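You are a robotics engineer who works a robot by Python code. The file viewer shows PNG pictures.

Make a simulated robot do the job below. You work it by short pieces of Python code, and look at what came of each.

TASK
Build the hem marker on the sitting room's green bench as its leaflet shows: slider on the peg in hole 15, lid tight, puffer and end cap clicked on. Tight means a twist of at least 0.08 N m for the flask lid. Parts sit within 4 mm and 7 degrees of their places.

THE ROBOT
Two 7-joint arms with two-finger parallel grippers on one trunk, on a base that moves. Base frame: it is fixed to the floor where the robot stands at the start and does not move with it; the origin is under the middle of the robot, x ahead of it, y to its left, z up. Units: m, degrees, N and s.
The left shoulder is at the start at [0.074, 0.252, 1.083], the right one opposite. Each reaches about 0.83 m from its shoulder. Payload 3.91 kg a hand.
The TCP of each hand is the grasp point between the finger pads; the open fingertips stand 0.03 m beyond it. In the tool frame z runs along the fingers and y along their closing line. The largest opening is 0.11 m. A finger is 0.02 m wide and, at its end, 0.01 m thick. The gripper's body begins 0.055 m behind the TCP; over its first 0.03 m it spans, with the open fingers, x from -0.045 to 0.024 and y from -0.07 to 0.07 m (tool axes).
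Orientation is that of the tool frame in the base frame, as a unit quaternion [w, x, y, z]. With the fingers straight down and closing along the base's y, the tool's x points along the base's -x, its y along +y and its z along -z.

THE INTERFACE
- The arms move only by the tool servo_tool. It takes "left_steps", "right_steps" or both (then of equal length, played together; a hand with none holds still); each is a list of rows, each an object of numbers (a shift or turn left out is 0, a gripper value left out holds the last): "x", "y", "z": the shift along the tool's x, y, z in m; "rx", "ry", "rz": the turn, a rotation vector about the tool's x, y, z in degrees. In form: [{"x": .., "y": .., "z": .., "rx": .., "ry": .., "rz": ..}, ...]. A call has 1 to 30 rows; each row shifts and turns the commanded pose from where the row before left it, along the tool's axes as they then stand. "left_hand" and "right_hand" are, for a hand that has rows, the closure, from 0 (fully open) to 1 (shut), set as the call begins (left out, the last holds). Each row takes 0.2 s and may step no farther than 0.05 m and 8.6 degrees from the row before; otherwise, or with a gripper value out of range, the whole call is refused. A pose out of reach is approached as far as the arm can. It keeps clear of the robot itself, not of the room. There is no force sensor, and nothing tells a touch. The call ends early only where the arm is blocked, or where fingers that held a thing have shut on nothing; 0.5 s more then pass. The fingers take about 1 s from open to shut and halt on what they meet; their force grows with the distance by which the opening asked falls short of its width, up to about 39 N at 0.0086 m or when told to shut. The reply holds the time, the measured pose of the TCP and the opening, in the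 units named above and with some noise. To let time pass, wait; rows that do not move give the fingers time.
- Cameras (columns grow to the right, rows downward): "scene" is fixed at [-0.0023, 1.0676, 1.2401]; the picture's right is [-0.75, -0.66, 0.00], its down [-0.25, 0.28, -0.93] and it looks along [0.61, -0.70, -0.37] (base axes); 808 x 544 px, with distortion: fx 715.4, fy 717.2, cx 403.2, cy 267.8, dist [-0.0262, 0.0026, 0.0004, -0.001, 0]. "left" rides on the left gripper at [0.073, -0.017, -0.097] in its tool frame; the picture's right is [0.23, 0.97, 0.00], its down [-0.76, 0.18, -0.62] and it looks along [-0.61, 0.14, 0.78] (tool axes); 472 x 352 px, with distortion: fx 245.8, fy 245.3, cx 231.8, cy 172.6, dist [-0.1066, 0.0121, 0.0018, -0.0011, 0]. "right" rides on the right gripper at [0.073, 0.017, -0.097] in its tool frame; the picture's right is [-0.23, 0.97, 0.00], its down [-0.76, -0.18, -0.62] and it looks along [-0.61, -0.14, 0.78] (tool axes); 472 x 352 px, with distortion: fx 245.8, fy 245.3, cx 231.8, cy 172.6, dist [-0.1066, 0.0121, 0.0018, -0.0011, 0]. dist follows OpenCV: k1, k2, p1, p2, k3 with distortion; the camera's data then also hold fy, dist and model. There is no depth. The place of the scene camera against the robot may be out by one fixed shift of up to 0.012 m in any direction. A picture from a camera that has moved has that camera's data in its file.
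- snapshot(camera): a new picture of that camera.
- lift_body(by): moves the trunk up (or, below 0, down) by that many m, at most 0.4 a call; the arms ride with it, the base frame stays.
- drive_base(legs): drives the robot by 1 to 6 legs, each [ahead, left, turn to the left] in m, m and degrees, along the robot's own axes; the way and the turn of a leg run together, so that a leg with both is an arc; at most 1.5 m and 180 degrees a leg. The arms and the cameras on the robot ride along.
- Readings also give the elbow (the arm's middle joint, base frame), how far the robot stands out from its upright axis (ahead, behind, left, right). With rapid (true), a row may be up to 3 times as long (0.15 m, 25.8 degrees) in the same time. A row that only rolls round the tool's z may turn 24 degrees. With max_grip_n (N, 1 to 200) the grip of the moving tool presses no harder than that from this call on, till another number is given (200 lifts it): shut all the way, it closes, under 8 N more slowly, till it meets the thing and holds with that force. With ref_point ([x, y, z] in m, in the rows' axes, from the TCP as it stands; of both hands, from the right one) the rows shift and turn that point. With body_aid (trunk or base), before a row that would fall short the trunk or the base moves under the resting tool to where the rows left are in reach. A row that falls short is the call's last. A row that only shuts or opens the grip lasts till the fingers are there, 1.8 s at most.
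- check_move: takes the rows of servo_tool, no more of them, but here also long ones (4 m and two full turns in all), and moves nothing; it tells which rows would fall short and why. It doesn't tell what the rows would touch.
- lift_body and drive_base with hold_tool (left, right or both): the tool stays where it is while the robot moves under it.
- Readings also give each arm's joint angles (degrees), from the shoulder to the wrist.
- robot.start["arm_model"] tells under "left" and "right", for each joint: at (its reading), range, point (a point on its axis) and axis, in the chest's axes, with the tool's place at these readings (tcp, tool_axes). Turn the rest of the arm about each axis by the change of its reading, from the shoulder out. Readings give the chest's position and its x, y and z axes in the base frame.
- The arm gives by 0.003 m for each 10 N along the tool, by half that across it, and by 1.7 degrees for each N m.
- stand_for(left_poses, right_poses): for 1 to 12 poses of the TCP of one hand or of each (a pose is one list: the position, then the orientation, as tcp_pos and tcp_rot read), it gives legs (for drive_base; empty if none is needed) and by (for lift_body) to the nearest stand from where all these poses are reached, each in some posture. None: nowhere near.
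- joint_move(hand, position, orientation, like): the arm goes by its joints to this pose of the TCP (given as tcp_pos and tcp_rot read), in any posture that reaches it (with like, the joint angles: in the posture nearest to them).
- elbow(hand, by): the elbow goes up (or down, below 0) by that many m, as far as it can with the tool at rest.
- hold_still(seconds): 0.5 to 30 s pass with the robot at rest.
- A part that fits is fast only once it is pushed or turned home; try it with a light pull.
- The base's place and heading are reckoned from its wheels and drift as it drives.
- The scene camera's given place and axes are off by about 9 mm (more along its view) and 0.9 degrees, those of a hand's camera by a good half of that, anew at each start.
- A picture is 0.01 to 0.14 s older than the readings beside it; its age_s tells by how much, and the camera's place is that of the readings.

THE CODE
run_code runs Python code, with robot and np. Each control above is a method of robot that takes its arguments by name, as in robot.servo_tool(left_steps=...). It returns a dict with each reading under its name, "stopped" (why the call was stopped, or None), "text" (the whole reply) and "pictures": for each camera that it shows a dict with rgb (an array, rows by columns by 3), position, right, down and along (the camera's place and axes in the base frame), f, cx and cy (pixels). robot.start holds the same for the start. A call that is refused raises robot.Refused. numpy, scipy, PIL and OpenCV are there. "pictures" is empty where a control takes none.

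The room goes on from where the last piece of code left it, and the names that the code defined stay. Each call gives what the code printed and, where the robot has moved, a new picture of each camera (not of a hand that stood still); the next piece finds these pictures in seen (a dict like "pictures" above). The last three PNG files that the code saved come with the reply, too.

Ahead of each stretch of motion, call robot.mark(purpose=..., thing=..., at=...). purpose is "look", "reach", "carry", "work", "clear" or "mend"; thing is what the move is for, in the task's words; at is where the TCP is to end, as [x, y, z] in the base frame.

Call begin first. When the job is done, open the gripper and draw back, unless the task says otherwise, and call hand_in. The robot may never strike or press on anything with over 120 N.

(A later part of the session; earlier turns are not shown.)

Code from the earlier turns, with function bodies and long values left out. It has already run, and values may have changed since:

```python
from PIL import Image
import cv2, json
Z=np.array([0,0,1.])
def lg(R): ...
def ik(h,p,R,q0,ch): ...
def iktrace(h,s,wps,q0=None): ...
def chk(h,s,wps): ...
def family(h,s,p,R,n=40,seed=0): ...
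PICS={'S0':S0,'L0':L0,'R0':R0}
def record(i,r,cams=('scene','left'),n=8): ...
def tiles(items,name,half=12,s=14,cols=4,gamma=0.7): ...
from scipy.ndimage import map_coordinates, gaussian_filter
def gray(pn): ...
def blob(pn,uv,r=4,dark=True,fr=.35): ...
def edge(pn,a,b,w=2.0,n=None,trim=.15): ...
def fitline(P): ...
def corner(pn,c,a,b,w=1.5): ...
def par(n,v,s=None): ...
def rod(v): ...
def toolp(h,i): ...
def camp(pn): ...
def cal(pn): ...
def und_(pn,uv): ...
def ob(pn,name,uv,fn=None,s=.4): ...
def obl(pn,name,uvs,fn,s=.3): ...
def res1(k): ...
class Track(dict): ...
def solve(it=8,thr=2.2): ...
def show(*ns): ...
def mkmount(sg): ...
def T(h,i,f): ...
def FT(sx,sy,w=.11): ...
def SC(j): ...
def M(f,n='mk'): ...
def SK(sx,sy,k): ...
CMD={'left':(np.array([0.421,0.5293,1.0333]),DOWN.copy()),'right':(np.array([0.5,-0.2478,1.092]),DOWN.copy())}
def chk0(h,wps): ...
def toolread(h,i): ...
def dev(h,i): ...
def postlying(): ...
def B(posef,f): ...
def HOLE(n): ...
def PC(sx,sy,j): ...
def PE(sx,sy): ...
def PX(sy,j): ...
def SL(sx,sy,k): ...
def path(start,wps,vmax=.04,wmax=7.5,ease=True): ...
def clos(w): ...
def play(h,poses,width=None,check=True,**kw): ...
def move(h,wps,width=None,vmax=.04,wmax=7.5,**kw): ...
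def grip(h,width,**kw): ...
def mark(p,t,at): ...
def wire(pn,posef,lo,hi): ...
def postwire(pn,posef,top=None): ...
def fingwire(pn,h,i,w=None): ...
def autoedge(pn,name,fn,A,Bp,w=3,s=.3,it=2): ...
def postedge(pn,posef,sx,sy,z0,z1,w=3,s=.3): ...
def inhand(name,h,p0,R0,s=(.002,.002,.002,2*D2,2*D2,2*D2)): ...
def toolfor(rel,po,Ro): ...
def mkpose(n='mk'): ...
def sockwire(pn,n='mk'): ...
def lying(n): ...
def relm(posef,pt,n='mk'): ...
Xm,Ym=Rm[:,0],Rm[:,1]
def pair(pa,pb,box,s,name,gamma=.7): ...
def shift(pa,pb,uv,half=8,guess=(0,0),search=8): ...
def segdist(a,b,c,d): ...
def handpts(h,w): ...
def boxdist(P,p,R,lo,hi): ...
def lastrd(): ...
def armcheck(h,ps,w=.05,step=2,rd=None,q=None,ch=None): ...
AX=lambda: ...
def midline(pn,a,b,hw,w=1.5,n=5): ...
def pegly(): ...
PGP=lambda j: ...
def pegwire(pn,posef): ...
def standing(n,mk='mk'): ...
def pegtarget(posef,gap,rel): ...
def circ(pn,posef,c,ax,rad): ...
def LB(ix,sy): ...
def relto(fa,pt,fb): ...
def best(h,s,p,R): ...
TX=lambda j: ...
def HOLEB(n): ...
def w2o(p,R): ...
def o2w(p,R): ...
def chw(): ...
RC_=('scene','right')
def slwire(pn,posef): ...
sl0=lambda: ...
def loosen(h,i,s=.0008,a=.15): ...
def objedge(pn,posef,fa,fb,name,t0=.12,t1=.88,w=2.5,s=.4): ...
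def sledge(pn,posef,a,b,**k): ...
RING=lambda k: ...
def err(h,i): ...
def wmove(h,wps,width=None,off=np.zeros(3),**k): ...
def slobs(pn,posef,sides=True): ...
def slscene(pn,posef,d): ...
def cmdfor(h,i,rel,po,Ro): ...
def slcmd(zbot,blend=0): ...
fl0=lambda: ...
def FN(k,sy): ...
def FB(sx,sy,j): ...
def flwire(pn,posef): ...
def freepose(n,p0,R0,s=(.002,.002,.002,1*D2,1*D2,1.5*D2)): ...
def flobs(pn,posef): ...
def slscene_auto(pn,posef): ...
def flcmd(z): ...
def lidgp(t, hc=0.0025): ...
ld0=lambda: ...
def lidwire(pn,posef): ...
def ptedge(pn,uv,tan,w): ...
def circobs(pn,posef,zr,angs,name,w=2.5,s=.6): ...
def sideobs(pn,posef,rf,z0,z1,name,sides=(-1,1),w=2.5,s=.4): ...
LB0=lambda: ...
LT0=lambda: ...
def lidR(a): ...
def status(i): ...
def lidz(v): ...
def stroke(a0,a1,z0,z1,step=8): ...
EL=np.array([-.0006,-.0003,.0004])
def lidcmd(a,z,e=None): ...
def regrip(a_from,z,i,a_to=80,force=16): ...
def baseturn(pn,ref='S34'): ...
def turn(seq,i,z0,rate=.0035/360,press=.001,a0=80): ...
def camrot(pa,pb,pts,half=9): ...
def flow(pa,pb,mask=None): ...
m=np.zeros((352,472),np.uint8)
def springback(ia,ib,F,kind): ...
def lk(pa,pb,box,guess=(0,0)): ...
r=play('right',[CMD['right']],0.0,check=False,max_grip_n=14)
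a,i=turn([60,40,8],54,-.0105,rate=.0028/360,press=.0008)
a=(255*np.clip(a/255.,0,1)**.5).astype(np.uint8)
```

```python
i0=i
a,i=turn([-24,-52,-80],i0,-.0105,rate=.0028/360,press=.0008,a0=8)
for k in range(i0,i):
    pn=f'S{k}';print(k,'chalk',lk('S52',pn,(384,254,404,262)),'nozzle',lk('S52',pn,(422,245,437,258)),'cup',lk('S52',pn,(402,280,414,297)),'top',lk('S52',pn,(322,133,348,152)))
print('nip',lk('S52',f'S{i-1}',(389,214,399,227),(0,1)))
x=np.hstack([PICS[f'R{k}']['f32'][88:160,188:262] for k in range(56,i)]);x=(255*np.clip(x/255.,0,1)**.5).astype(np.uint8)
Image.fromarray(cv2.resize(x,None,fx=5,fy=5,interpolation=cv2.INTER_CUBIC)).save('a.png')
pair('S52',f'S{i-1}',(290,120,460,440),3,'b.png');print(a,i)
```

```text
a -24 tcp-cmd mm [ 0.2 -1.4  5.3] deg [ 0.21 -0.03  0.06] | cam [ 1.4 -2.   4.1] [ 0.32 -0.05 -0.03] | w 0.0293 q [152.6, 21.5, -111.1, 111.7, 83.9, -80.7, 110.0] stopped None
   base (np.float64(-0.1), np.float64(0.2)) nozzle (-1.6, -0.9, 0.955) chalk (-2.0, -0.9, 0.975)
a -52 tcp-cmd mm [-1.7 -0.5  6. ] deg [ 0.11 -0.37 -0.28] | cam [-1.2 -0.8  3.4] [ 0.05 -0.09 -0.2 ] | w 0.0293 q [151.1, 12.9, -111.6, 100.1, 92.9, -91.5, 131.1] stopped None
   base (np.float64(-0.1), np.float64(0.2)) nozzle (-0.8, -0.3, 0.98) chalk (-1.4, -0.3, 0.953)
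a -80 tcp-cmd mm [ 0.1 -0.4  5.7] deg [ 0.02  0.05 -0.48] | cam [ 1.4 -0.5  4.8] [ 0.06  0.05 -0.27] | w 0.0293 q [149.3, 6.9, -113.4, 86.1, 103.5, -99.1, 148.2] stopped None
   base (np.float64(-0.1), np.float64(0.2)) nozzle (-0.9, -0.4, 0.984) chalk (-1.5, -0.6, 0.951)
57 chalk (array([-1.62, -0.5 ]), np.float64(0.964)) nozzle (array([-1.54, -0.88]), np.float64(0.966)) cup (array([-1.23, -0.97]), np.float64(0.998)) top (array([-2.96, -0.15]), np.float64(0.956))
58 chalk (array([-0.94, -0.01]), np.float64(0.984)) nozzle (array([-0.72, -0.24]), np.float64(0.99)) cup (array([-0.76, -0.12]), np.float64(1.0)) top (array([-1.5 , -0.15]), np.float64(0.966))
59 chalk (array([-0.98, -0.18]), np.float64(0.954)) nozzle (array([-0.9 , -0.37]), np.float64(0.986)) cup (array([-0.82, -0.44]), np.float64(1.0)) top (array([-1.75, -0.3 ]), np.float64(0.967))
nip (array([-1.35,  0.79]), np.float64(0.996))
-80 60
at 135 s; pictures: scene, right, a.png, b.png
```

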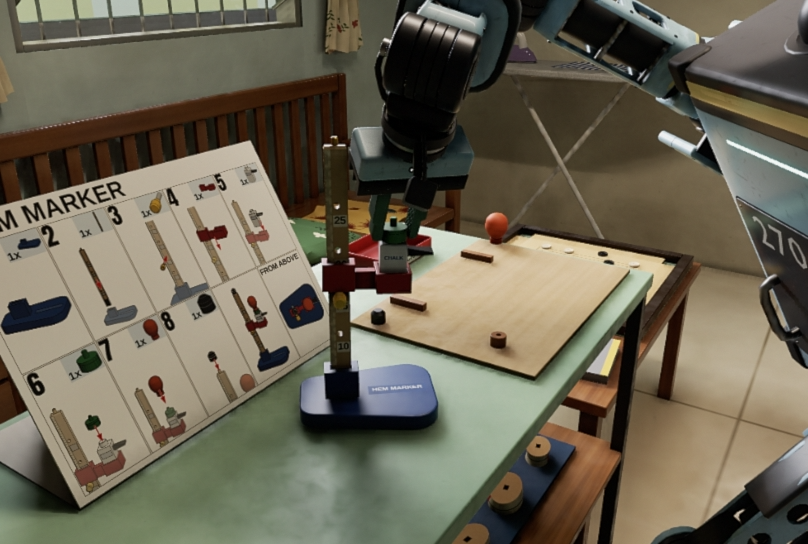

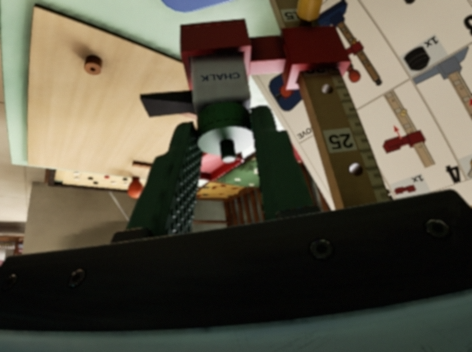

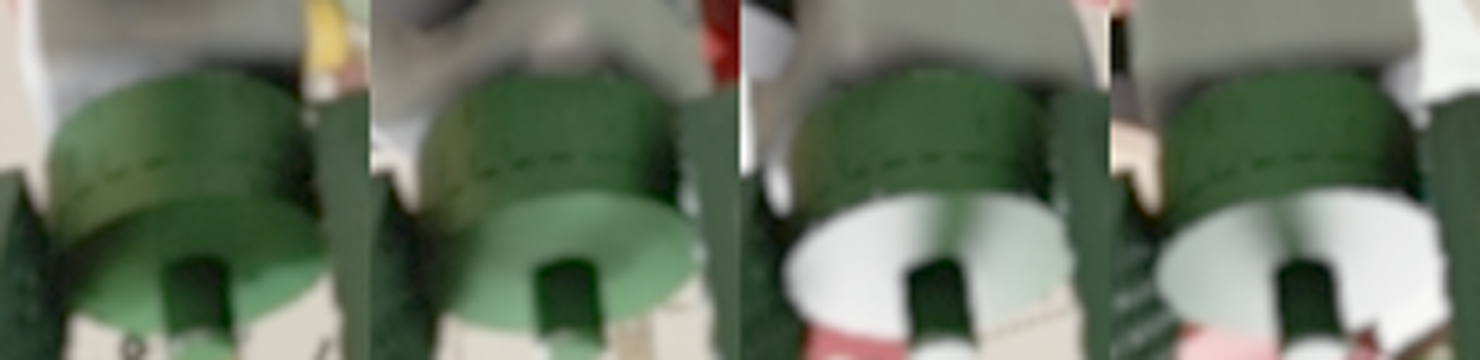

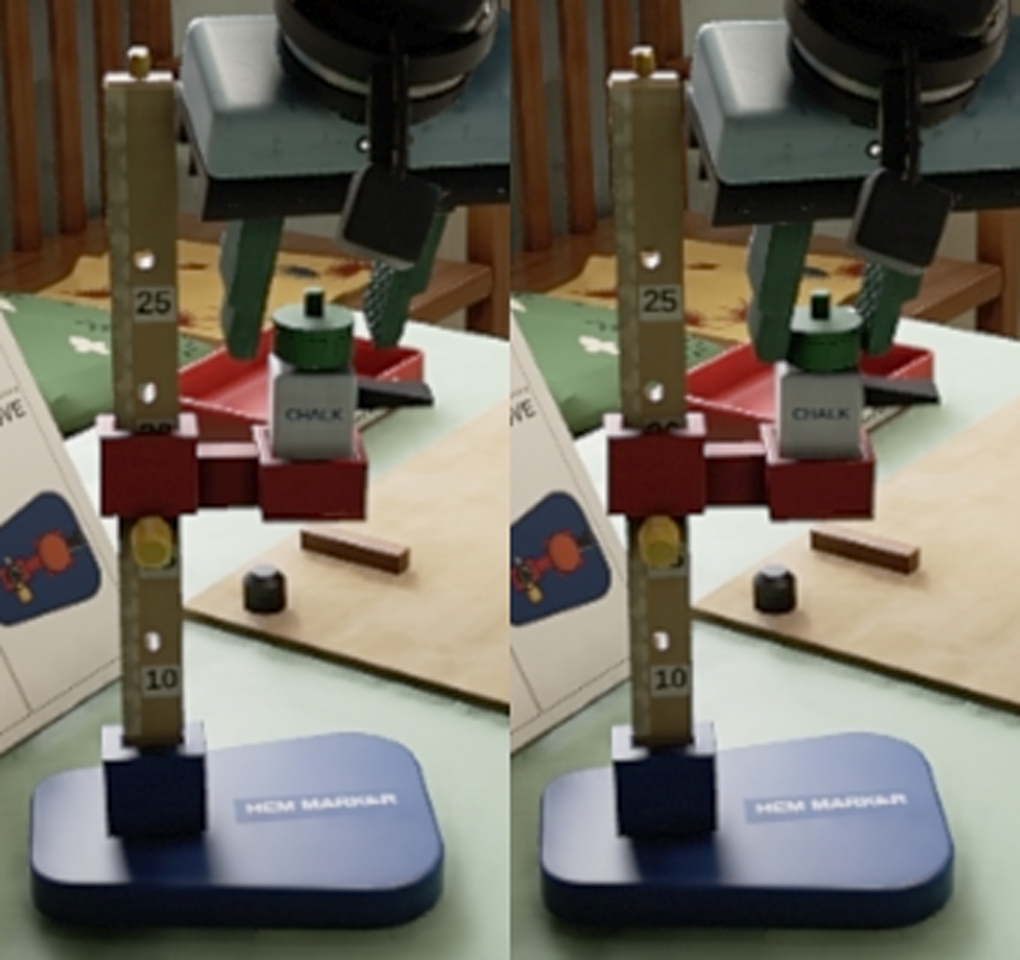

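```python
r=grip('right',.043);record(60,r,RC_);dev('right',60)
F=flow('R59','R60',m);G=F[F[:,4]>.98];kind=['leaf' if u>380 else 'table' if (v<165 and u<170) else (.75 if u>190 else 1.1 if u>45 else 2.) for u,v,*_ in G]
springback(59,60,G,kind)
r=play('right',stroke(-80,80,-.0125,-.0125,8.45))
record(61,r,RC_);dev('right',61)
for pn in('S60','S61'):print('nip',lk('S52',pn,(389,214,399,227),(0,1)),'chalk',lk('S52',pn,(384,254,404,262)),'nozzle',lk('S52',pn,(422,245,437,258)),'cup',lk('S52',pn,(402,280,414,297)),'top',lk('S52',pn,(322,133,348,152)))
print('lid in hand',shift('R38','R61',(222,150),14),shift('R53','R61',(222,148),14))
print('hand',lk('S53','S61',(350,100,450,160),(0,2)),lk('S41','S61',(350,100,450,160),(0,3)),lk('S52','S60',(350,120,470,190),(0,2)))
x=np.hstack([PICS[f'R{i}']['rgb'][85:175,170:280] for i in [38,53,61]]);x=(255*(x/255.)**.7).astype(np.uint8)
Image.fromarray(cv2.resize(x,None,fx=4,fy=4,interpolation=cv2.INTER_CUBIC)).save('a.png')
pair('S53','S61',(350,170,450,300),6,'b.png')
```

```text
tcp-cmd mm [0.4 0.1 4.2] deg [ 0.04 -0.08 -0.23] | cam [ 1.  -1.1  2.4] [ 0.16  0.03 -0.18] | w 0.0431 q [149.2, 7.0, -113.5, 86.2, 103.4, -99.0, 148.3] stopped None
shift mm [ 0.52  0.13 -1.2 ] rot deg [-0.005  0.052 -0.382] sd [0.07  0.047 0.071 0.008 0.019 0.009] rms 5.06 torque z Nm -0.225
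tcp-cmd mm [-0.8  0.7  6.1] deg [0.12 0.25 0.25] | cam [ 0.8 -0.3  4.1] [0.01 0.17 0.09] | w 0.0431 q [137.1, 42.4, -97.8, 102.6, 113.9, -61.8, -26.4] stopped None
nip (array([0.01, 0.82]), np.float64(0.992)) chalk (array([ 0.16, -0.19]), np.float64(0.968)) nozzle (array([-0.01, -0.34]), np.float64(0.999)) cup (array([-0.06, -0.44]), np.float64(1.0)) top (array([-0.15, -0.36]), np.float64(0.979))
nip (array([-0.  ,  0.97]), np.float64(0.979)) chalk (array([ 0.16, -0.2 ]), np.float64(0.97)) nozzle (array([-0.02, -0.19]), np.float64(0.995)) cup (array([-0.06, -0.42]), np.float64(0.999)) top (array([-0.3 , -0.24]), np.float64(0.884))
lid in hand (1.9, -3.4, 0.907) (0.7, 0.4, 0.973)
hand (array([-0.56,  1.89]), np.float64(0.994)) (array([-1.36,  2.82]), np.float64(0.993)) (array([-0.69,  2.65]), np.float64(0.996))
at 140 s; pictures: scene, right, a.png, b.png
```

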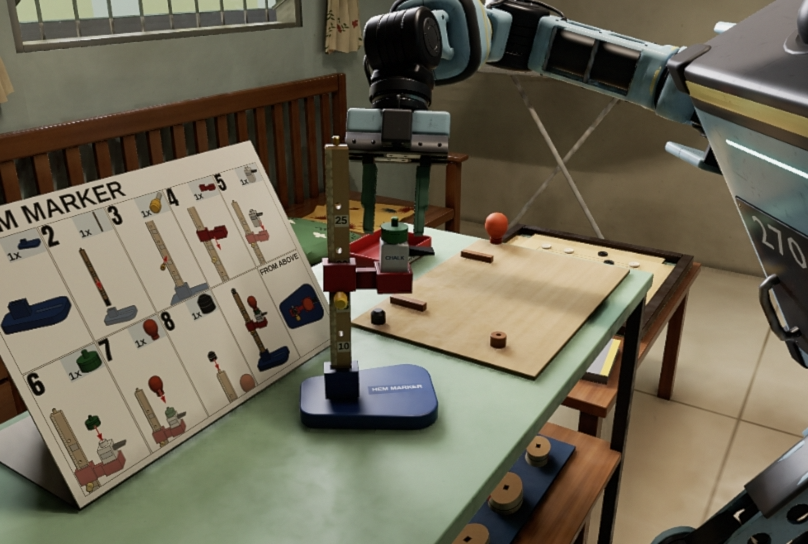

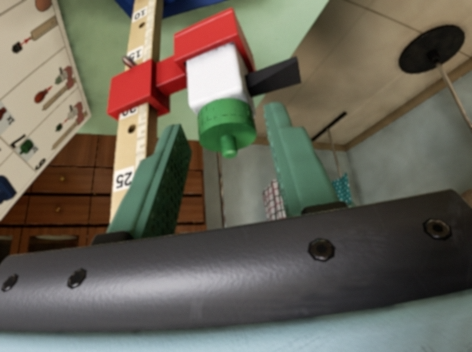

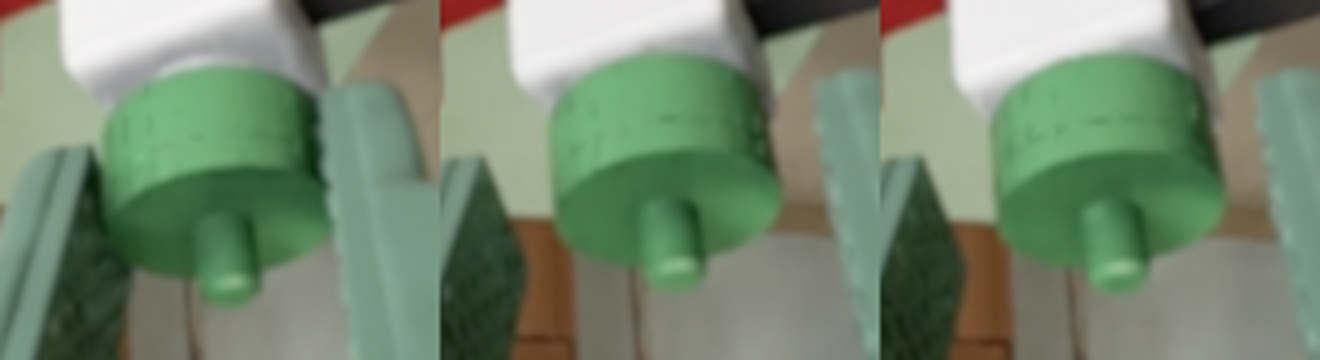

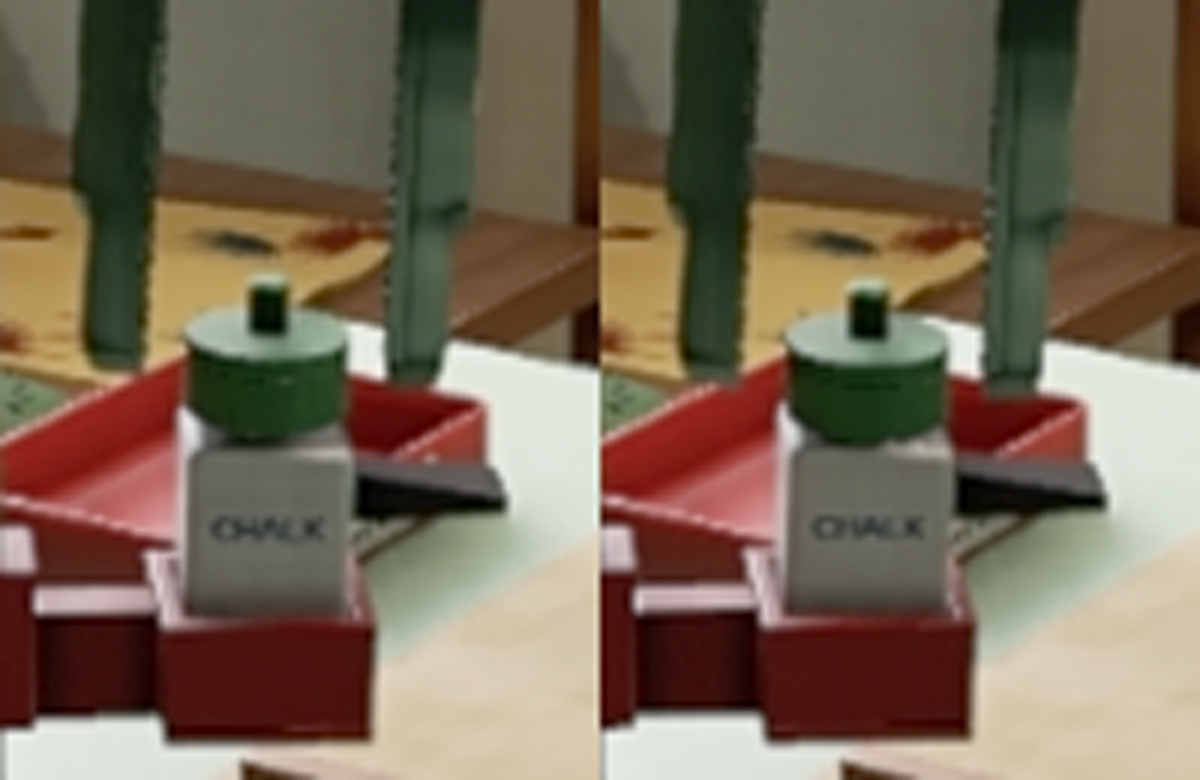

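```python
EL=EL-.0009*Xm
play('right',[lidcmd(80,-.014)],check=False)
r=play('right',[CMD['right']],0.0,check=False,max_grip_n=14);print(r['right_grip_width'])
i0=62
a,i=turn([56,32,8,-24,-52,-80],i0,-.014,rate=.0028/360,press=.0008)
for k in range(i0,i):
    pn=f'S{k}';print(k,'chalk',lk('S52',pn,(384,254,404,262)),'nozzle',lk('S52',pn,(422,245,437,258)),'cup',lk('S52',pn,(402,280,414,297)),'top',lk('S52',pn,(322,133,348,152)))
print('nip',lk('S52',f'S{i-1}',(389,214,399,227),(0,1)))
x=np.hstack([PICS[f'R{k}']['f32'][88:160,188:262] for k in range(i0,i)]);x=(255*np.clip(x/255.,0,1)**.5).astype(np.uint8)
Image.fromarray(cv2.resize(x,None,fx=4,fy=4,interpolation=cv2.INTER_CUBIC)).save('a.png')
pair('S60',f'S{i-1}',(290,120,460,440),3,'b.png');print(a,i)
```

```text
0.0292
a 56 tcp-cmd mm [0.2 0.3 6.5] deg [ 0.25  0.26 -0.12] | cam [ 1.1 -1.6  4.5] [ 0.14  0.19 -0.15] | w 0.0292 q [144.2, 43.2, -105.4, 112.4, 99.4, -53.8, 10.1] stopped None
   base (np.float64(-0.1), np.float64(0.2)) nozzle (0.2, 0.2, 0.982) chalk (-0.3, -0.4, 0.943)
a 32 tcp-cmd mm [ 0.4 -0.2  6.9] deg [ 0.51 -0.13 -0.41] | cam [ 0.4 -1.5  4.3] [ 0.47 -0.04 -0.3 ] | w 0.0292 q [149.6, 39.3, -109.8, 118.3, 84.6, -56.5, 48.6] stopped None
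   base (np.float64(-0.1), np.float64(0.2)) nozzle (0.2, 0.1, 0.973) chalk (-0.2, -0.4, 0.942)
a 8 tcp-cmd mm [ 0.3 -0.4  6.5] deg [ 0.33 -0.01 -0.05] | cam [ 0.9 -0.4  4.8] [ 0.38 -0.   -0.  ] | w 0.0292 q [152.0, 32.2, -111.3, 118.7, 79.2, -65.9, 79.6] stopped None
   base (np.float64(-0.1), np.float64(0.2)) nozzle (0.0, 0.3, 0.972) chalk (-0.7, -0.1, 0.967)
a -24 tcp-cmd mm [0.5 0.2 7. ] deg [0.41 0.12 0.13] | cam [ 2.1 -0.9  4.5] [0.26 0.12 0.09] | w 0.0287 q [152.3, 21.4, -111.4, 111.9, 83.7, -80.3, 110.4] stopped None
   base (np.float64(-0.1), np.float64(0.2)) nozzle (0.0, 0.2, 0.967) chalk (-1.0, -0.4, 0.899)
a -52 tcp-cmd mm [-0.7 -0.2  7.2] deg [ 0.26 -0.05  0.11] | cam [-0.7 -1.6  4.8] [0.27 0.06 0.09] | w 0.0287 q [152.0, 12.7, -112.8, 100.6, 93.5, -89.9, 131.1] stopped None
   base (np.float64(-0.1), np.float64(0.2)) nozzle (-0.5, 0.0, 0.976) chalk (-1.3, -0.5, 0.941)
a -80 tcp-cmd mm [0.1 1.1 6.3] deg [0.38 0.22 0.22] | cam [-0.8  0.8  5.8] [0.49 0.21 0.16] | w 0.0289 q [149.4, 6.9, -114.0, 86.7, 103.7, -98.0, 148.4] stopped None
   base (np.float64(-0.1), np.float64(0.2)) nozzle (-1.5, -1.7, 0.958) chalk (-1.8, -2.4, 0.952)
62 chalk (array([ 0.15, -0.1 ]), np.float64(0.988)) nozzle (array([0.04, 0.15]), np.float64(0.997)) cup (array([ 0.02, -0.19]), np.float64(1.0)) top (array([ 0.32, -0.36]), np.float64(0.969))
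63 chalk (array([ 0.18, -0.05]), np.float64(0.978)) nozzle (array([0.04, 0.03]), np.float64(0.998)) cup (array([-0.11, -0.22]), np.float64(1.0)) top (array([-0.1 , -0.28]), np.float64(0.967))
64 chalk (array([-0.23,  0.29]), np.float64(0.975)) nozzle (array([-0.13,  0.19]), np.float64(0.998)) cup (array([-0.31, -0.08]), np.float64(0.999)) top (array([-0.29, -0.53]), np.float64(0.981))
65 chalk (array([-0.56, -0.04]), np.float64(0.967)) nozzle (array([-0.12,  0.1 ]), np.float64(0.997)) cup (array([-0.44, -0.03]), np.float64(0.999)) top (array([-0.22, -0.72]), np.float64(0.985))
66 chalk (array([-0.86, -0.1 ]), np.float64(0.962)) nozzle (array([-0.5 , -0.02]), np.float64(0.996)) cup (array([-0.8 , -0.19]), np.float64(1.0)) top (array([-0.89, -0.76]), np.float64(0.98))
67 chalk (array([-1.4, -2. ]), np.float64(0.943)) nozzle (array([-1.52, -1.52]), np.float64(0.955)) cup (array([-0.93, -1.96]), np.float64(0.998)) top (array([-1.93, -1.19]), np.float64(0.95))
nip (array([-1.88, -0.05]), np.float64(0.912))
-80 68
at 149 s; pictures: scene, right, a.png, b.png
```

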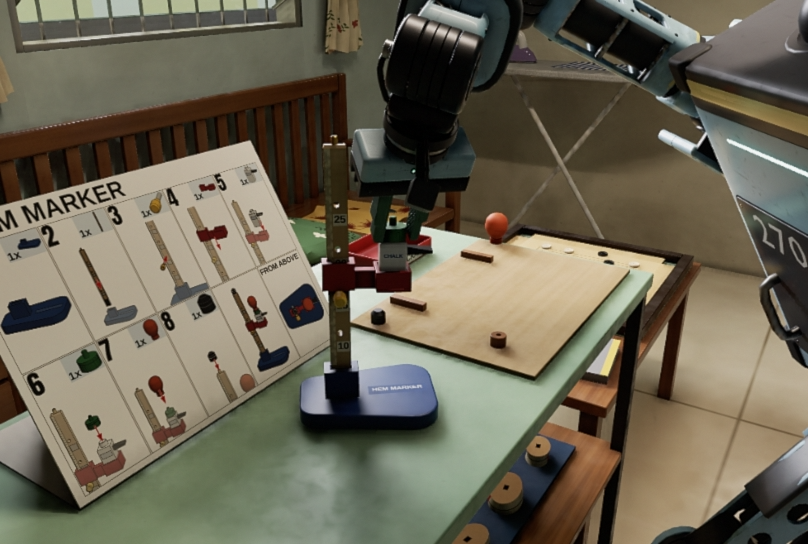

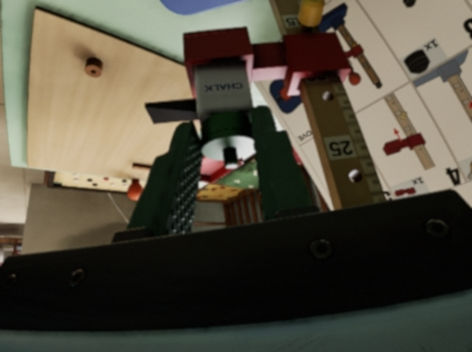

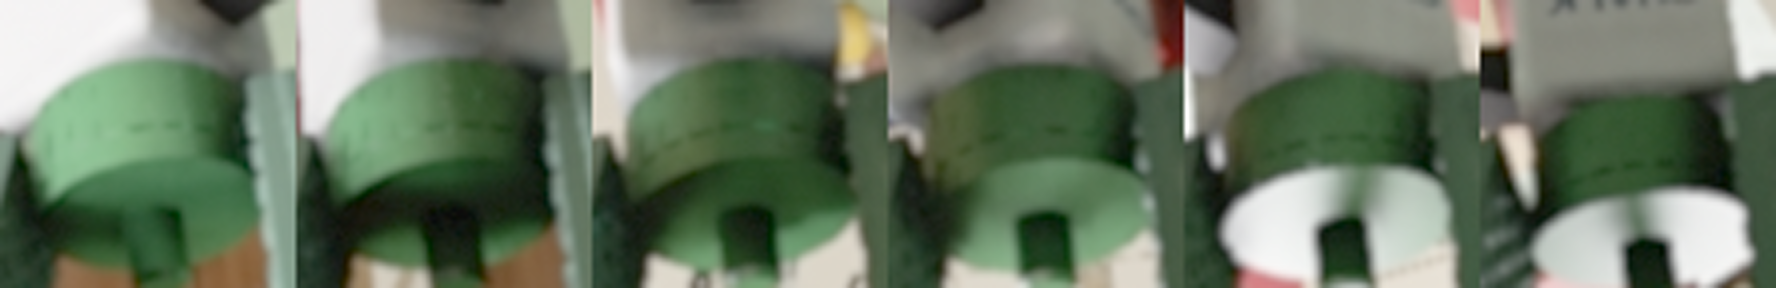

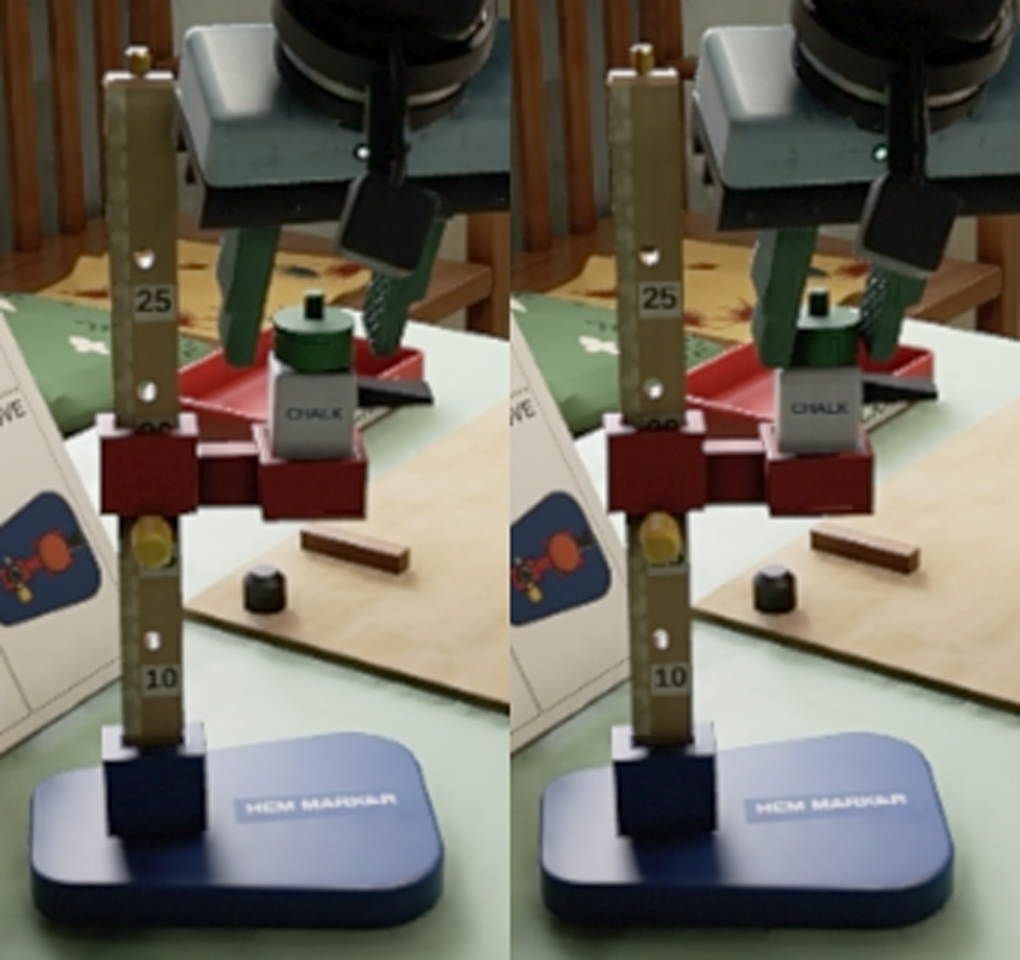

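```python
x=np.vstack([np.hstack([PICS[f'R{k}']['f32'][98:150,190:260] for k in r_]) for r_ in([62,63,64],[65,66,67])]);x=x[...,1].astype(np.float32)
x=cv2.resize(x,None,fx=7,fy=7,interpolation=cv2.INTER_CUBIC);x=np.log(np.clip(x,1,None));x=x-cv2.GaussianBlur(x,(0,0),14)
Image.fromarray(np.clip(128+x*600,0,255).astype(np.uint8)).save('a.png')
pair('R59','R67',(120,0,380,220),3,'b.png')
def flow2(pa,pb,mask):
    A=cv2.GaussianBlur(gray(pa).astype(np.float32),(0,0),.8);Bm=cv2.GaussianBlur(gray(pb).astype(np.float32),(0,0),.8)
    P=cv2.goodFeaturesToTrack(A,200,.01,10,mask=mask)[:,0];out=[];gy,gx=np.gradient(A)
    for u,v in P.astype(int):
        if u<14 or v<14 or u>A.shape[1]-15 or v>A.shape[0]-15: continue
        U,V=np.meshgrid(np.arange(u-6,u+7),np.arange(v-6,v+7));d=np.array(shift(pa,pb,(u,v),7,search=6)[:2]);a=A[V,U].ravel()
        J=np.c_[gx[V,U].ravel(),gy[V,U].ravel(),a-a.mean(),np.ones(len(a))]
        for _ in range(12):
            b=map_coordinates(Bm,[V+d[1],U+d[0]],order=1).ravel();x=np.linalg.lstsq(J,b-a,rcond=None)[0];d-=x[:2]
        out.append([u,v,*d,np.corrcoef(a,b)[0,1]])
    return np.array(out)
m[:235,100:125]=0;m[:190,100:118]=1;m[165:215,195:270]=0;m[178:205,208:250]=1;m[222:]=0
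def sb(ia,ib):
    F=flow2(f'R{ia}',f'R{ib}',m);G=F[F[:,4]>.985];kind=['leaf' if u>380 else 'table' if (v<165 and u<170) else (.75 if u>190 else 1.1 if u>45 else 2.) for u,v,*_ in G]
    print(ia,ib,len(G),end=' ');return springback(ia,ib,G,kind)
for ia,ib in[(40,45),(45,51),(51,52),(52,59),(59,60),(60,67),(59,67)]: sb(ia,ib)
```

```text
40 45 45 shift mm [ 0.14 -0.92  0.04] rot deg [-0.334  0.013  0.36 ] sd [0.069 0.05  0.057 0.008 0.016 0.009] rms 1.68 torque z Nm 0.212
45 51 43 shift mm [ 0.32 -0.15 -0.05] rot deg [ 0.075 -0.037 -0.737] sd [0.079 0.049 0.072 0.008 0.019 0.009] rms 16.41 torque z Nm -0.433
51 52 47 shift mm [ 0.3   0.07 -1.29] rot deg [-0.015  0.009 -0.24 ] sd [0.071 0.049 0.064 0.008 0.018 0.008] rms 2.37 torque z Nm -0.141
52 59 44 shift mm [-0.74  1.01 -1.53] rot deg [ 0.082 -0.083  0.383] sd [0.078 0.047 0.067 0.008 0.018 0.008] rms 8.82 torque z Nm 0.225
59 60 45 shift mm [ 0.46  0.16 -1.24] rot deg [-0.004  0.037 -0.39 ] sd [0.074 0.047 0.059 0.008 0.017 0.008] rms 5.33 torque z Nm -0.229
60 67 42 shift mm [-1.99 -0.39 -0.72] rot deg [0.289 0.106 0.608] sd [0.076 0.051 0.066 0.008 0.018 0.009] rms 13.3 torque z Nm 0.357
59 67 44 shift mm [-1.53 -0.32 -1.87] rot deg [0.3   0.165 0.236] sd [0.08  0.051 0.068 0.009 0.018 0.009] rms 17.06 torque z Nm 0.139
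at 149 s; pictures: a.png, b.png
```

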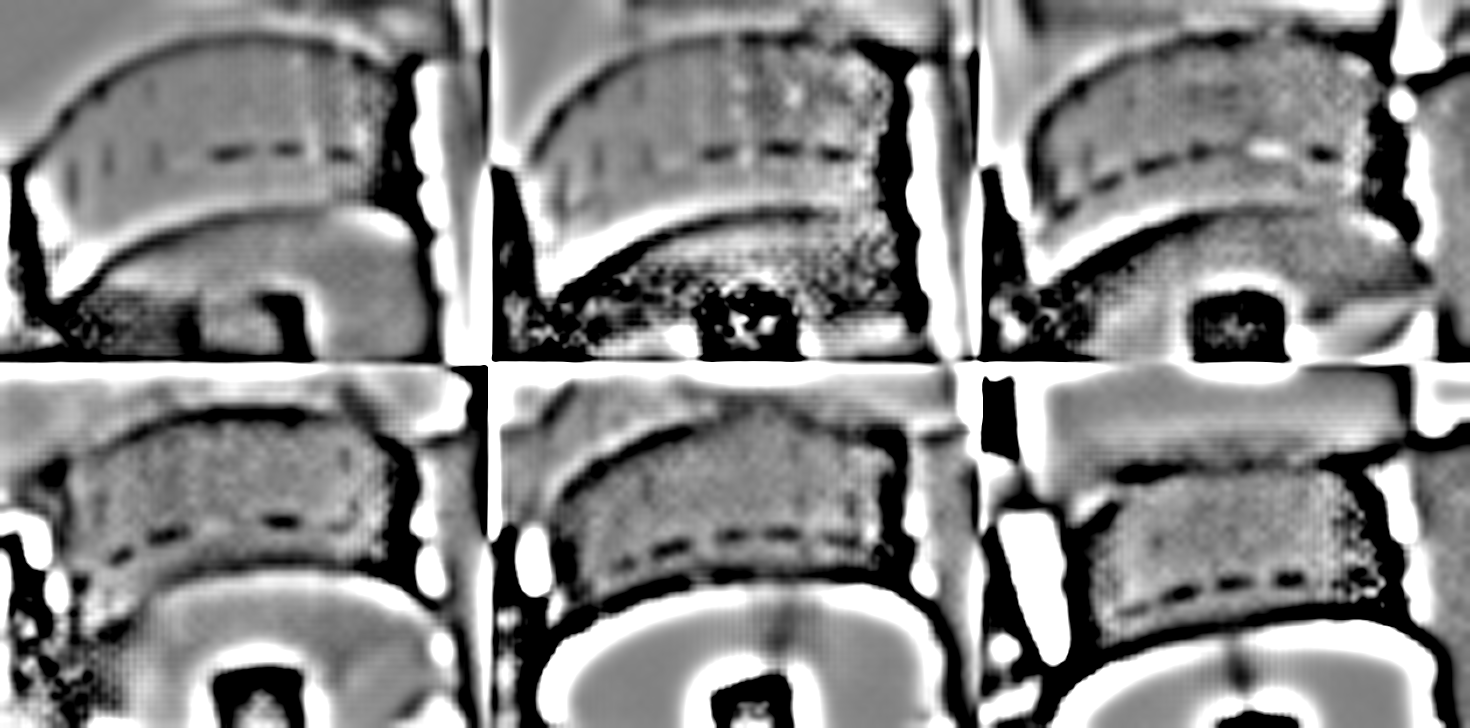

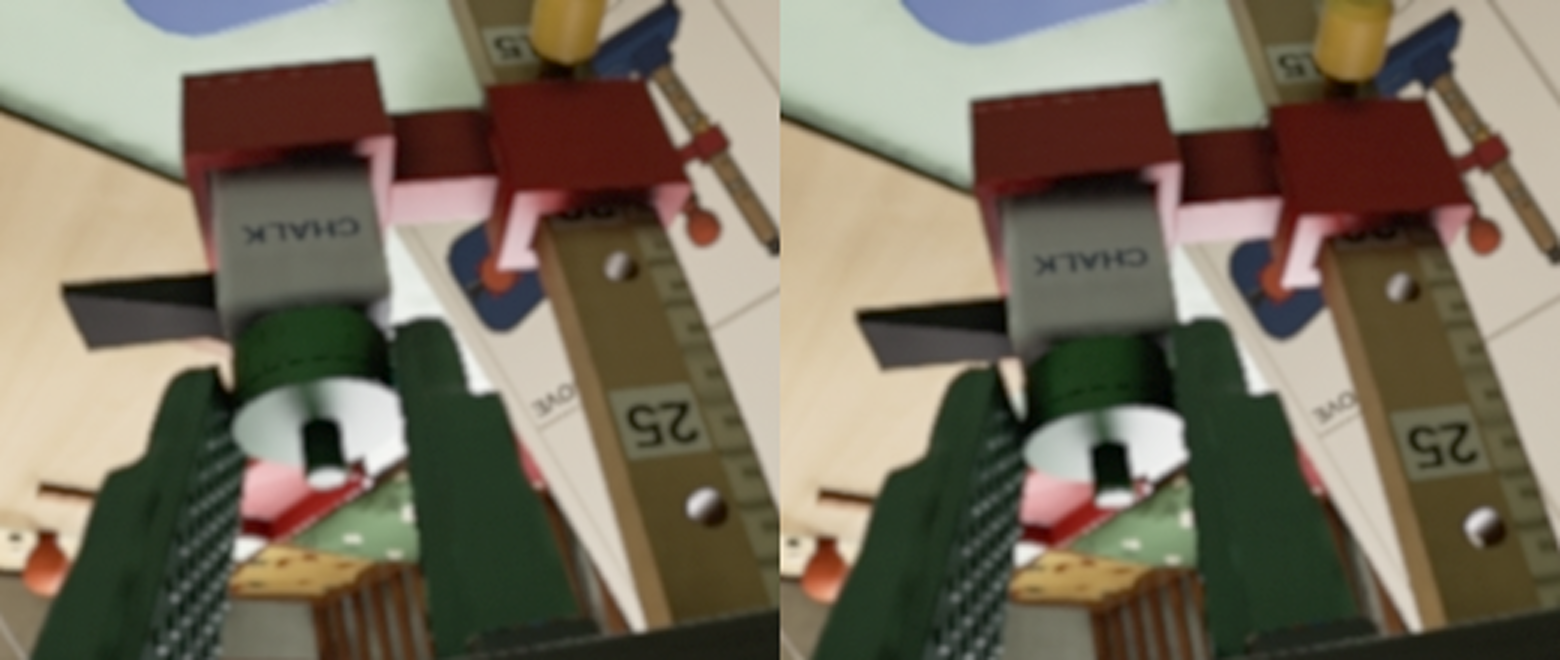

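```python
mark('clear','flask lid',CMD['right'][0]+Z*.05)
r=grip('right',.046);record(68,r,RC_,12);dev('right',68);sb(67,68);sb(60,68)
for pn in('S60','S61','S68'):print(pn,'nip',lk('S52',pn,(389,214,399,227),(0,1)),'chalk',lk('S52',pn,(384,254,404,262)),'nozzle',lk('S52',pn,(422,245,437,258)),'cup',lk('S52',pn,(402,280,414,297)),'top',lk('S52',pn,(322,133,348,152)),'peg',lk('S52',pn,(330,292,350,310)),'10',lk('S52',pn,(334,338,350,352)))
print(baseturn('S68'))
pair('S60','S68',(350,190,450,300),6,'a.png');pair('R60','R68',(120,0,380,220),3,'b.png')
```

```text
tcp-cmd mm [-1.   0.4  7.7] deg [ 0.2  -0.1   0.07] | cam [-0.9 -2.   4.9] [ 0.27 -0.09  0.09] | w 0.0455 q [149.5, 6.8, -114.1, 86.9, 103.7, -98.3, 148.5] stopped None
67 68 48 shift mm [-0.31 -1.16  0.29] rot deg [-0.237 -0.209 -0.249] sd [0.078 0.044 0.064 0.008 0.018 0.008] rms 13.63 torque z Nm -0.147
60 68 45 shift mm [-2.29 -1.58 -0.44] rot deg [ 0.062 -0.102  0.358] sd [0.071 0.049 0.071 0.008 0.018 0.009] rms 1.76 torque z Nm 0.21
S60 nip (array([0.01, 0.82]), np.float64(0.992)) chalk (array([ 0.16, -0.19]), np.float64(0.968)) nozzle (array([-0.01, -0.34]), np.float64(0.999)) cup (array([-0.06, -0.44]), np.float64(1.0)) top (array([-0.15, -0.36]), np.float64(0.979)) peg (array([-0.01, -0.21]), np.float64(0.996)) 10 (array([-0.03, -0.22]), np.float64(0.99))
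S61 nip (array([-0.  ,  0.97]), np.float64(0.979)) chalk (array([ 0.16, -0.2 ]), np.float64(0.97)) nozzle (array([-0.02, -0.19]), np.float64(0.995)) cup (array([-0.06, -0.42]), np.float64(0.999)) top (array([-0.3 , -0.24]), np.float64(0.884)) peg (array([ 0.33, -0.49]), np.float64(0.897)) 10 (array([ 0.05, -0.23]), np.float64(0.988))
S68 nip (array([-0.22,  0.85]), np.float64(-0.666)) chalk (array([5.34, 3.65]), np.float64(0.007)) nozzle (array([-2.83, -5.08]), np.float64(0.855)) cup (array([-2.56, -2.23]), np.float64(0.997)) top (array([-5.79, -0.75]), np.float64(0.958)) peg (array([-2.01, -1.2 ]), np.float64(0.949)) 10 (array([-1.01, -0.45]), np.float64(0.973))
(np.float64(0.0), np.float64(0.0))
at 149 s; pictures: scene, right, a.png, b.png
```

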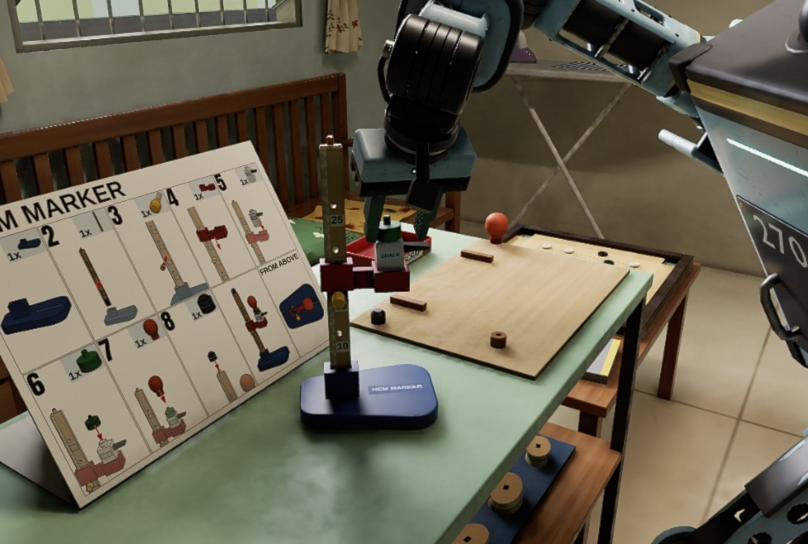

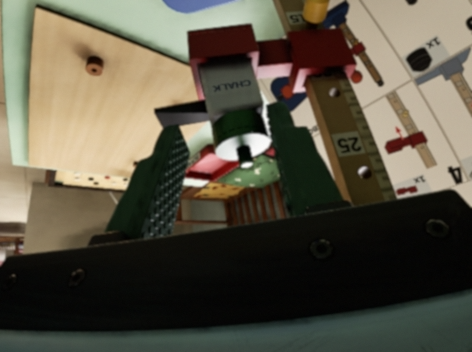

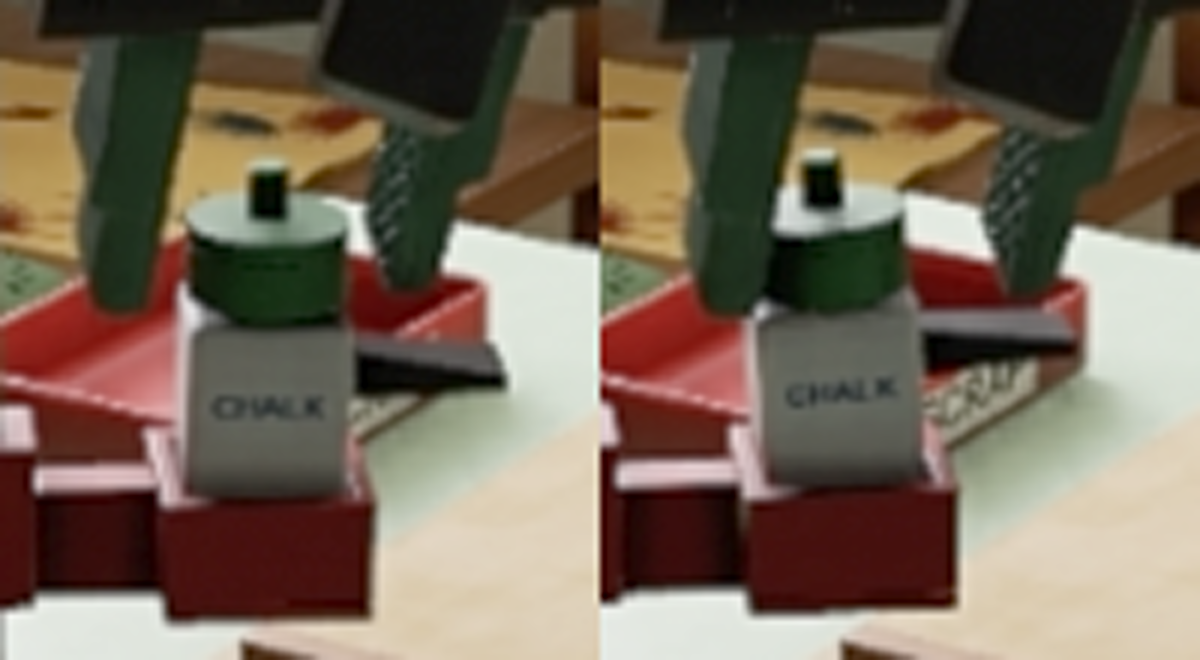

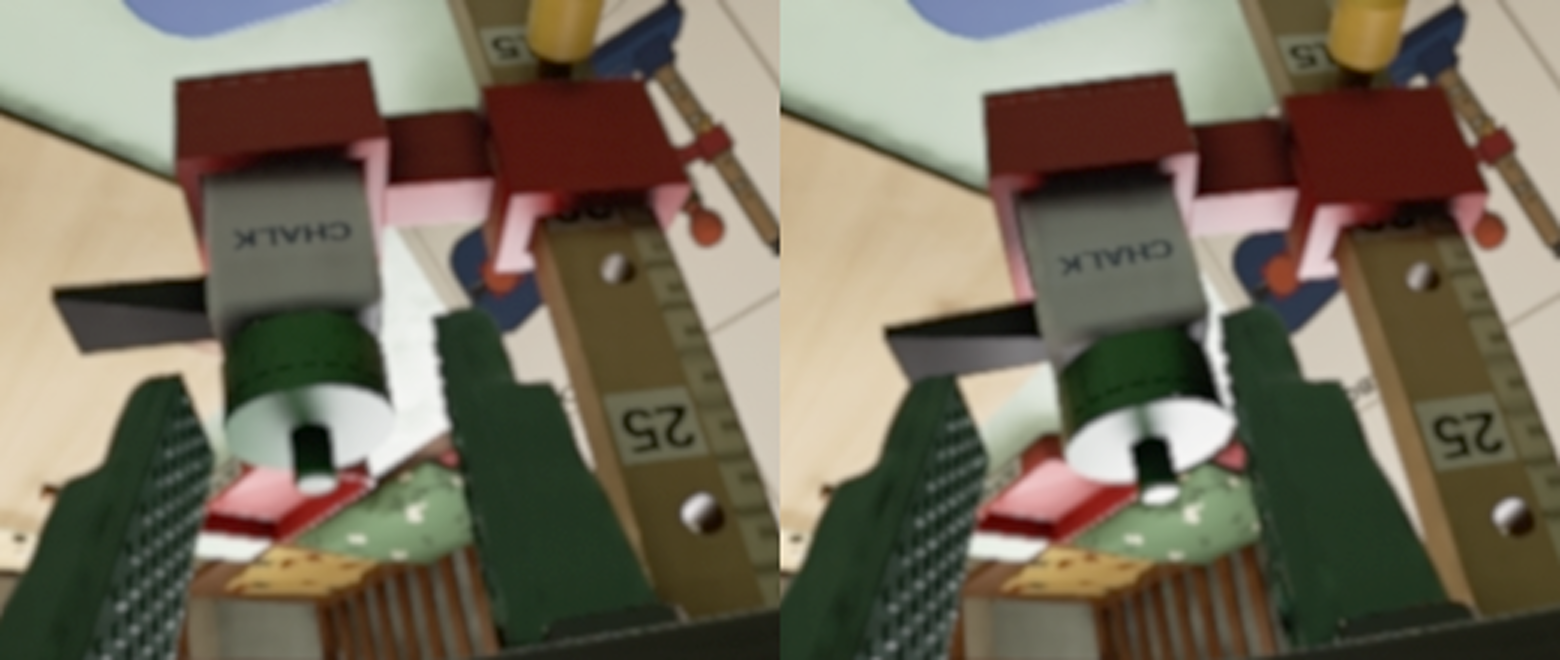

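```python
p,R=CMD['right']
r=play('right',[(p+Z*.004,R),(p+Z*.012,R)],check=False);record(69,r,RC_,12);dev('right',69)
for pn in('S60','S69'):print(pn,'nip',lk('S52',pn,(389,214,399,227),shift('S52',pn,(394,221),5)[:2]),'chalk',lk('S52',pn,(384,254,404,262),shift('S52',pn,(394,258),8)[:2]),'nozzle',lk('S52',pn,(422,245,437,258)),'cup',lk('S52',pn,(402,280,414,297)),'top',lk('S52',pn,(322,133,348,152)),'peg',lk('S52',pn,(330,292,350,310)),'10',lk('S52',pn,(334,338,350,352)))
pair('S60','S69',(350,190,450,300),6,'a.png');pair('R60','R69',(120,0,380,220),3,'b.png')
```

```text
tcp-cmd mm [ 0.2 -0.8  6.8] deg [ 0.09 -0.07  0.04] | cam [ 1.4 -2.1  6.2] [ 0.07 -0.15  0.06] | w 0.0454 q [150.3, 7.0, -113.4, 86.2, 104.2, -99.4, 147.7] stopped None
S60 nip (array([0.01, 0.82]), np.float64(0.992)) chalk (array([ 0.16, -0.19]), np.float64(0.968)) nozzle (array([-0.01, -0.34]), np.float64(0.999)) cup (array([-0.06, -0.44]), np.float64(1.0)) top (array([-0.15, -0.36]), np.float64(0.979)) peg (array([-0.01, -0.21]), np.float64(0.996)) 10 (array([-0.03, -0.22]), np.float64(0.99))
S69 nip (array([0.61, 2.34]), np.float64(0.966)) chalk (array([1.21, 0.72]), np.float64(0.966)) nozzle (array([0.41, 0.06]), np.float64(0.997)) cup (array([0.18, 0.3 ]), np.float64(0.999)) top (array([-0.01,  0.49]), np.float64(0.985)) peg (array([0.1 , 0.62]), np.float64(0.984)) 10 (array([0.12, 0.23]), np.float64(0.981))
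at 150 s; pictures: scene, right, a.png, b.png
```

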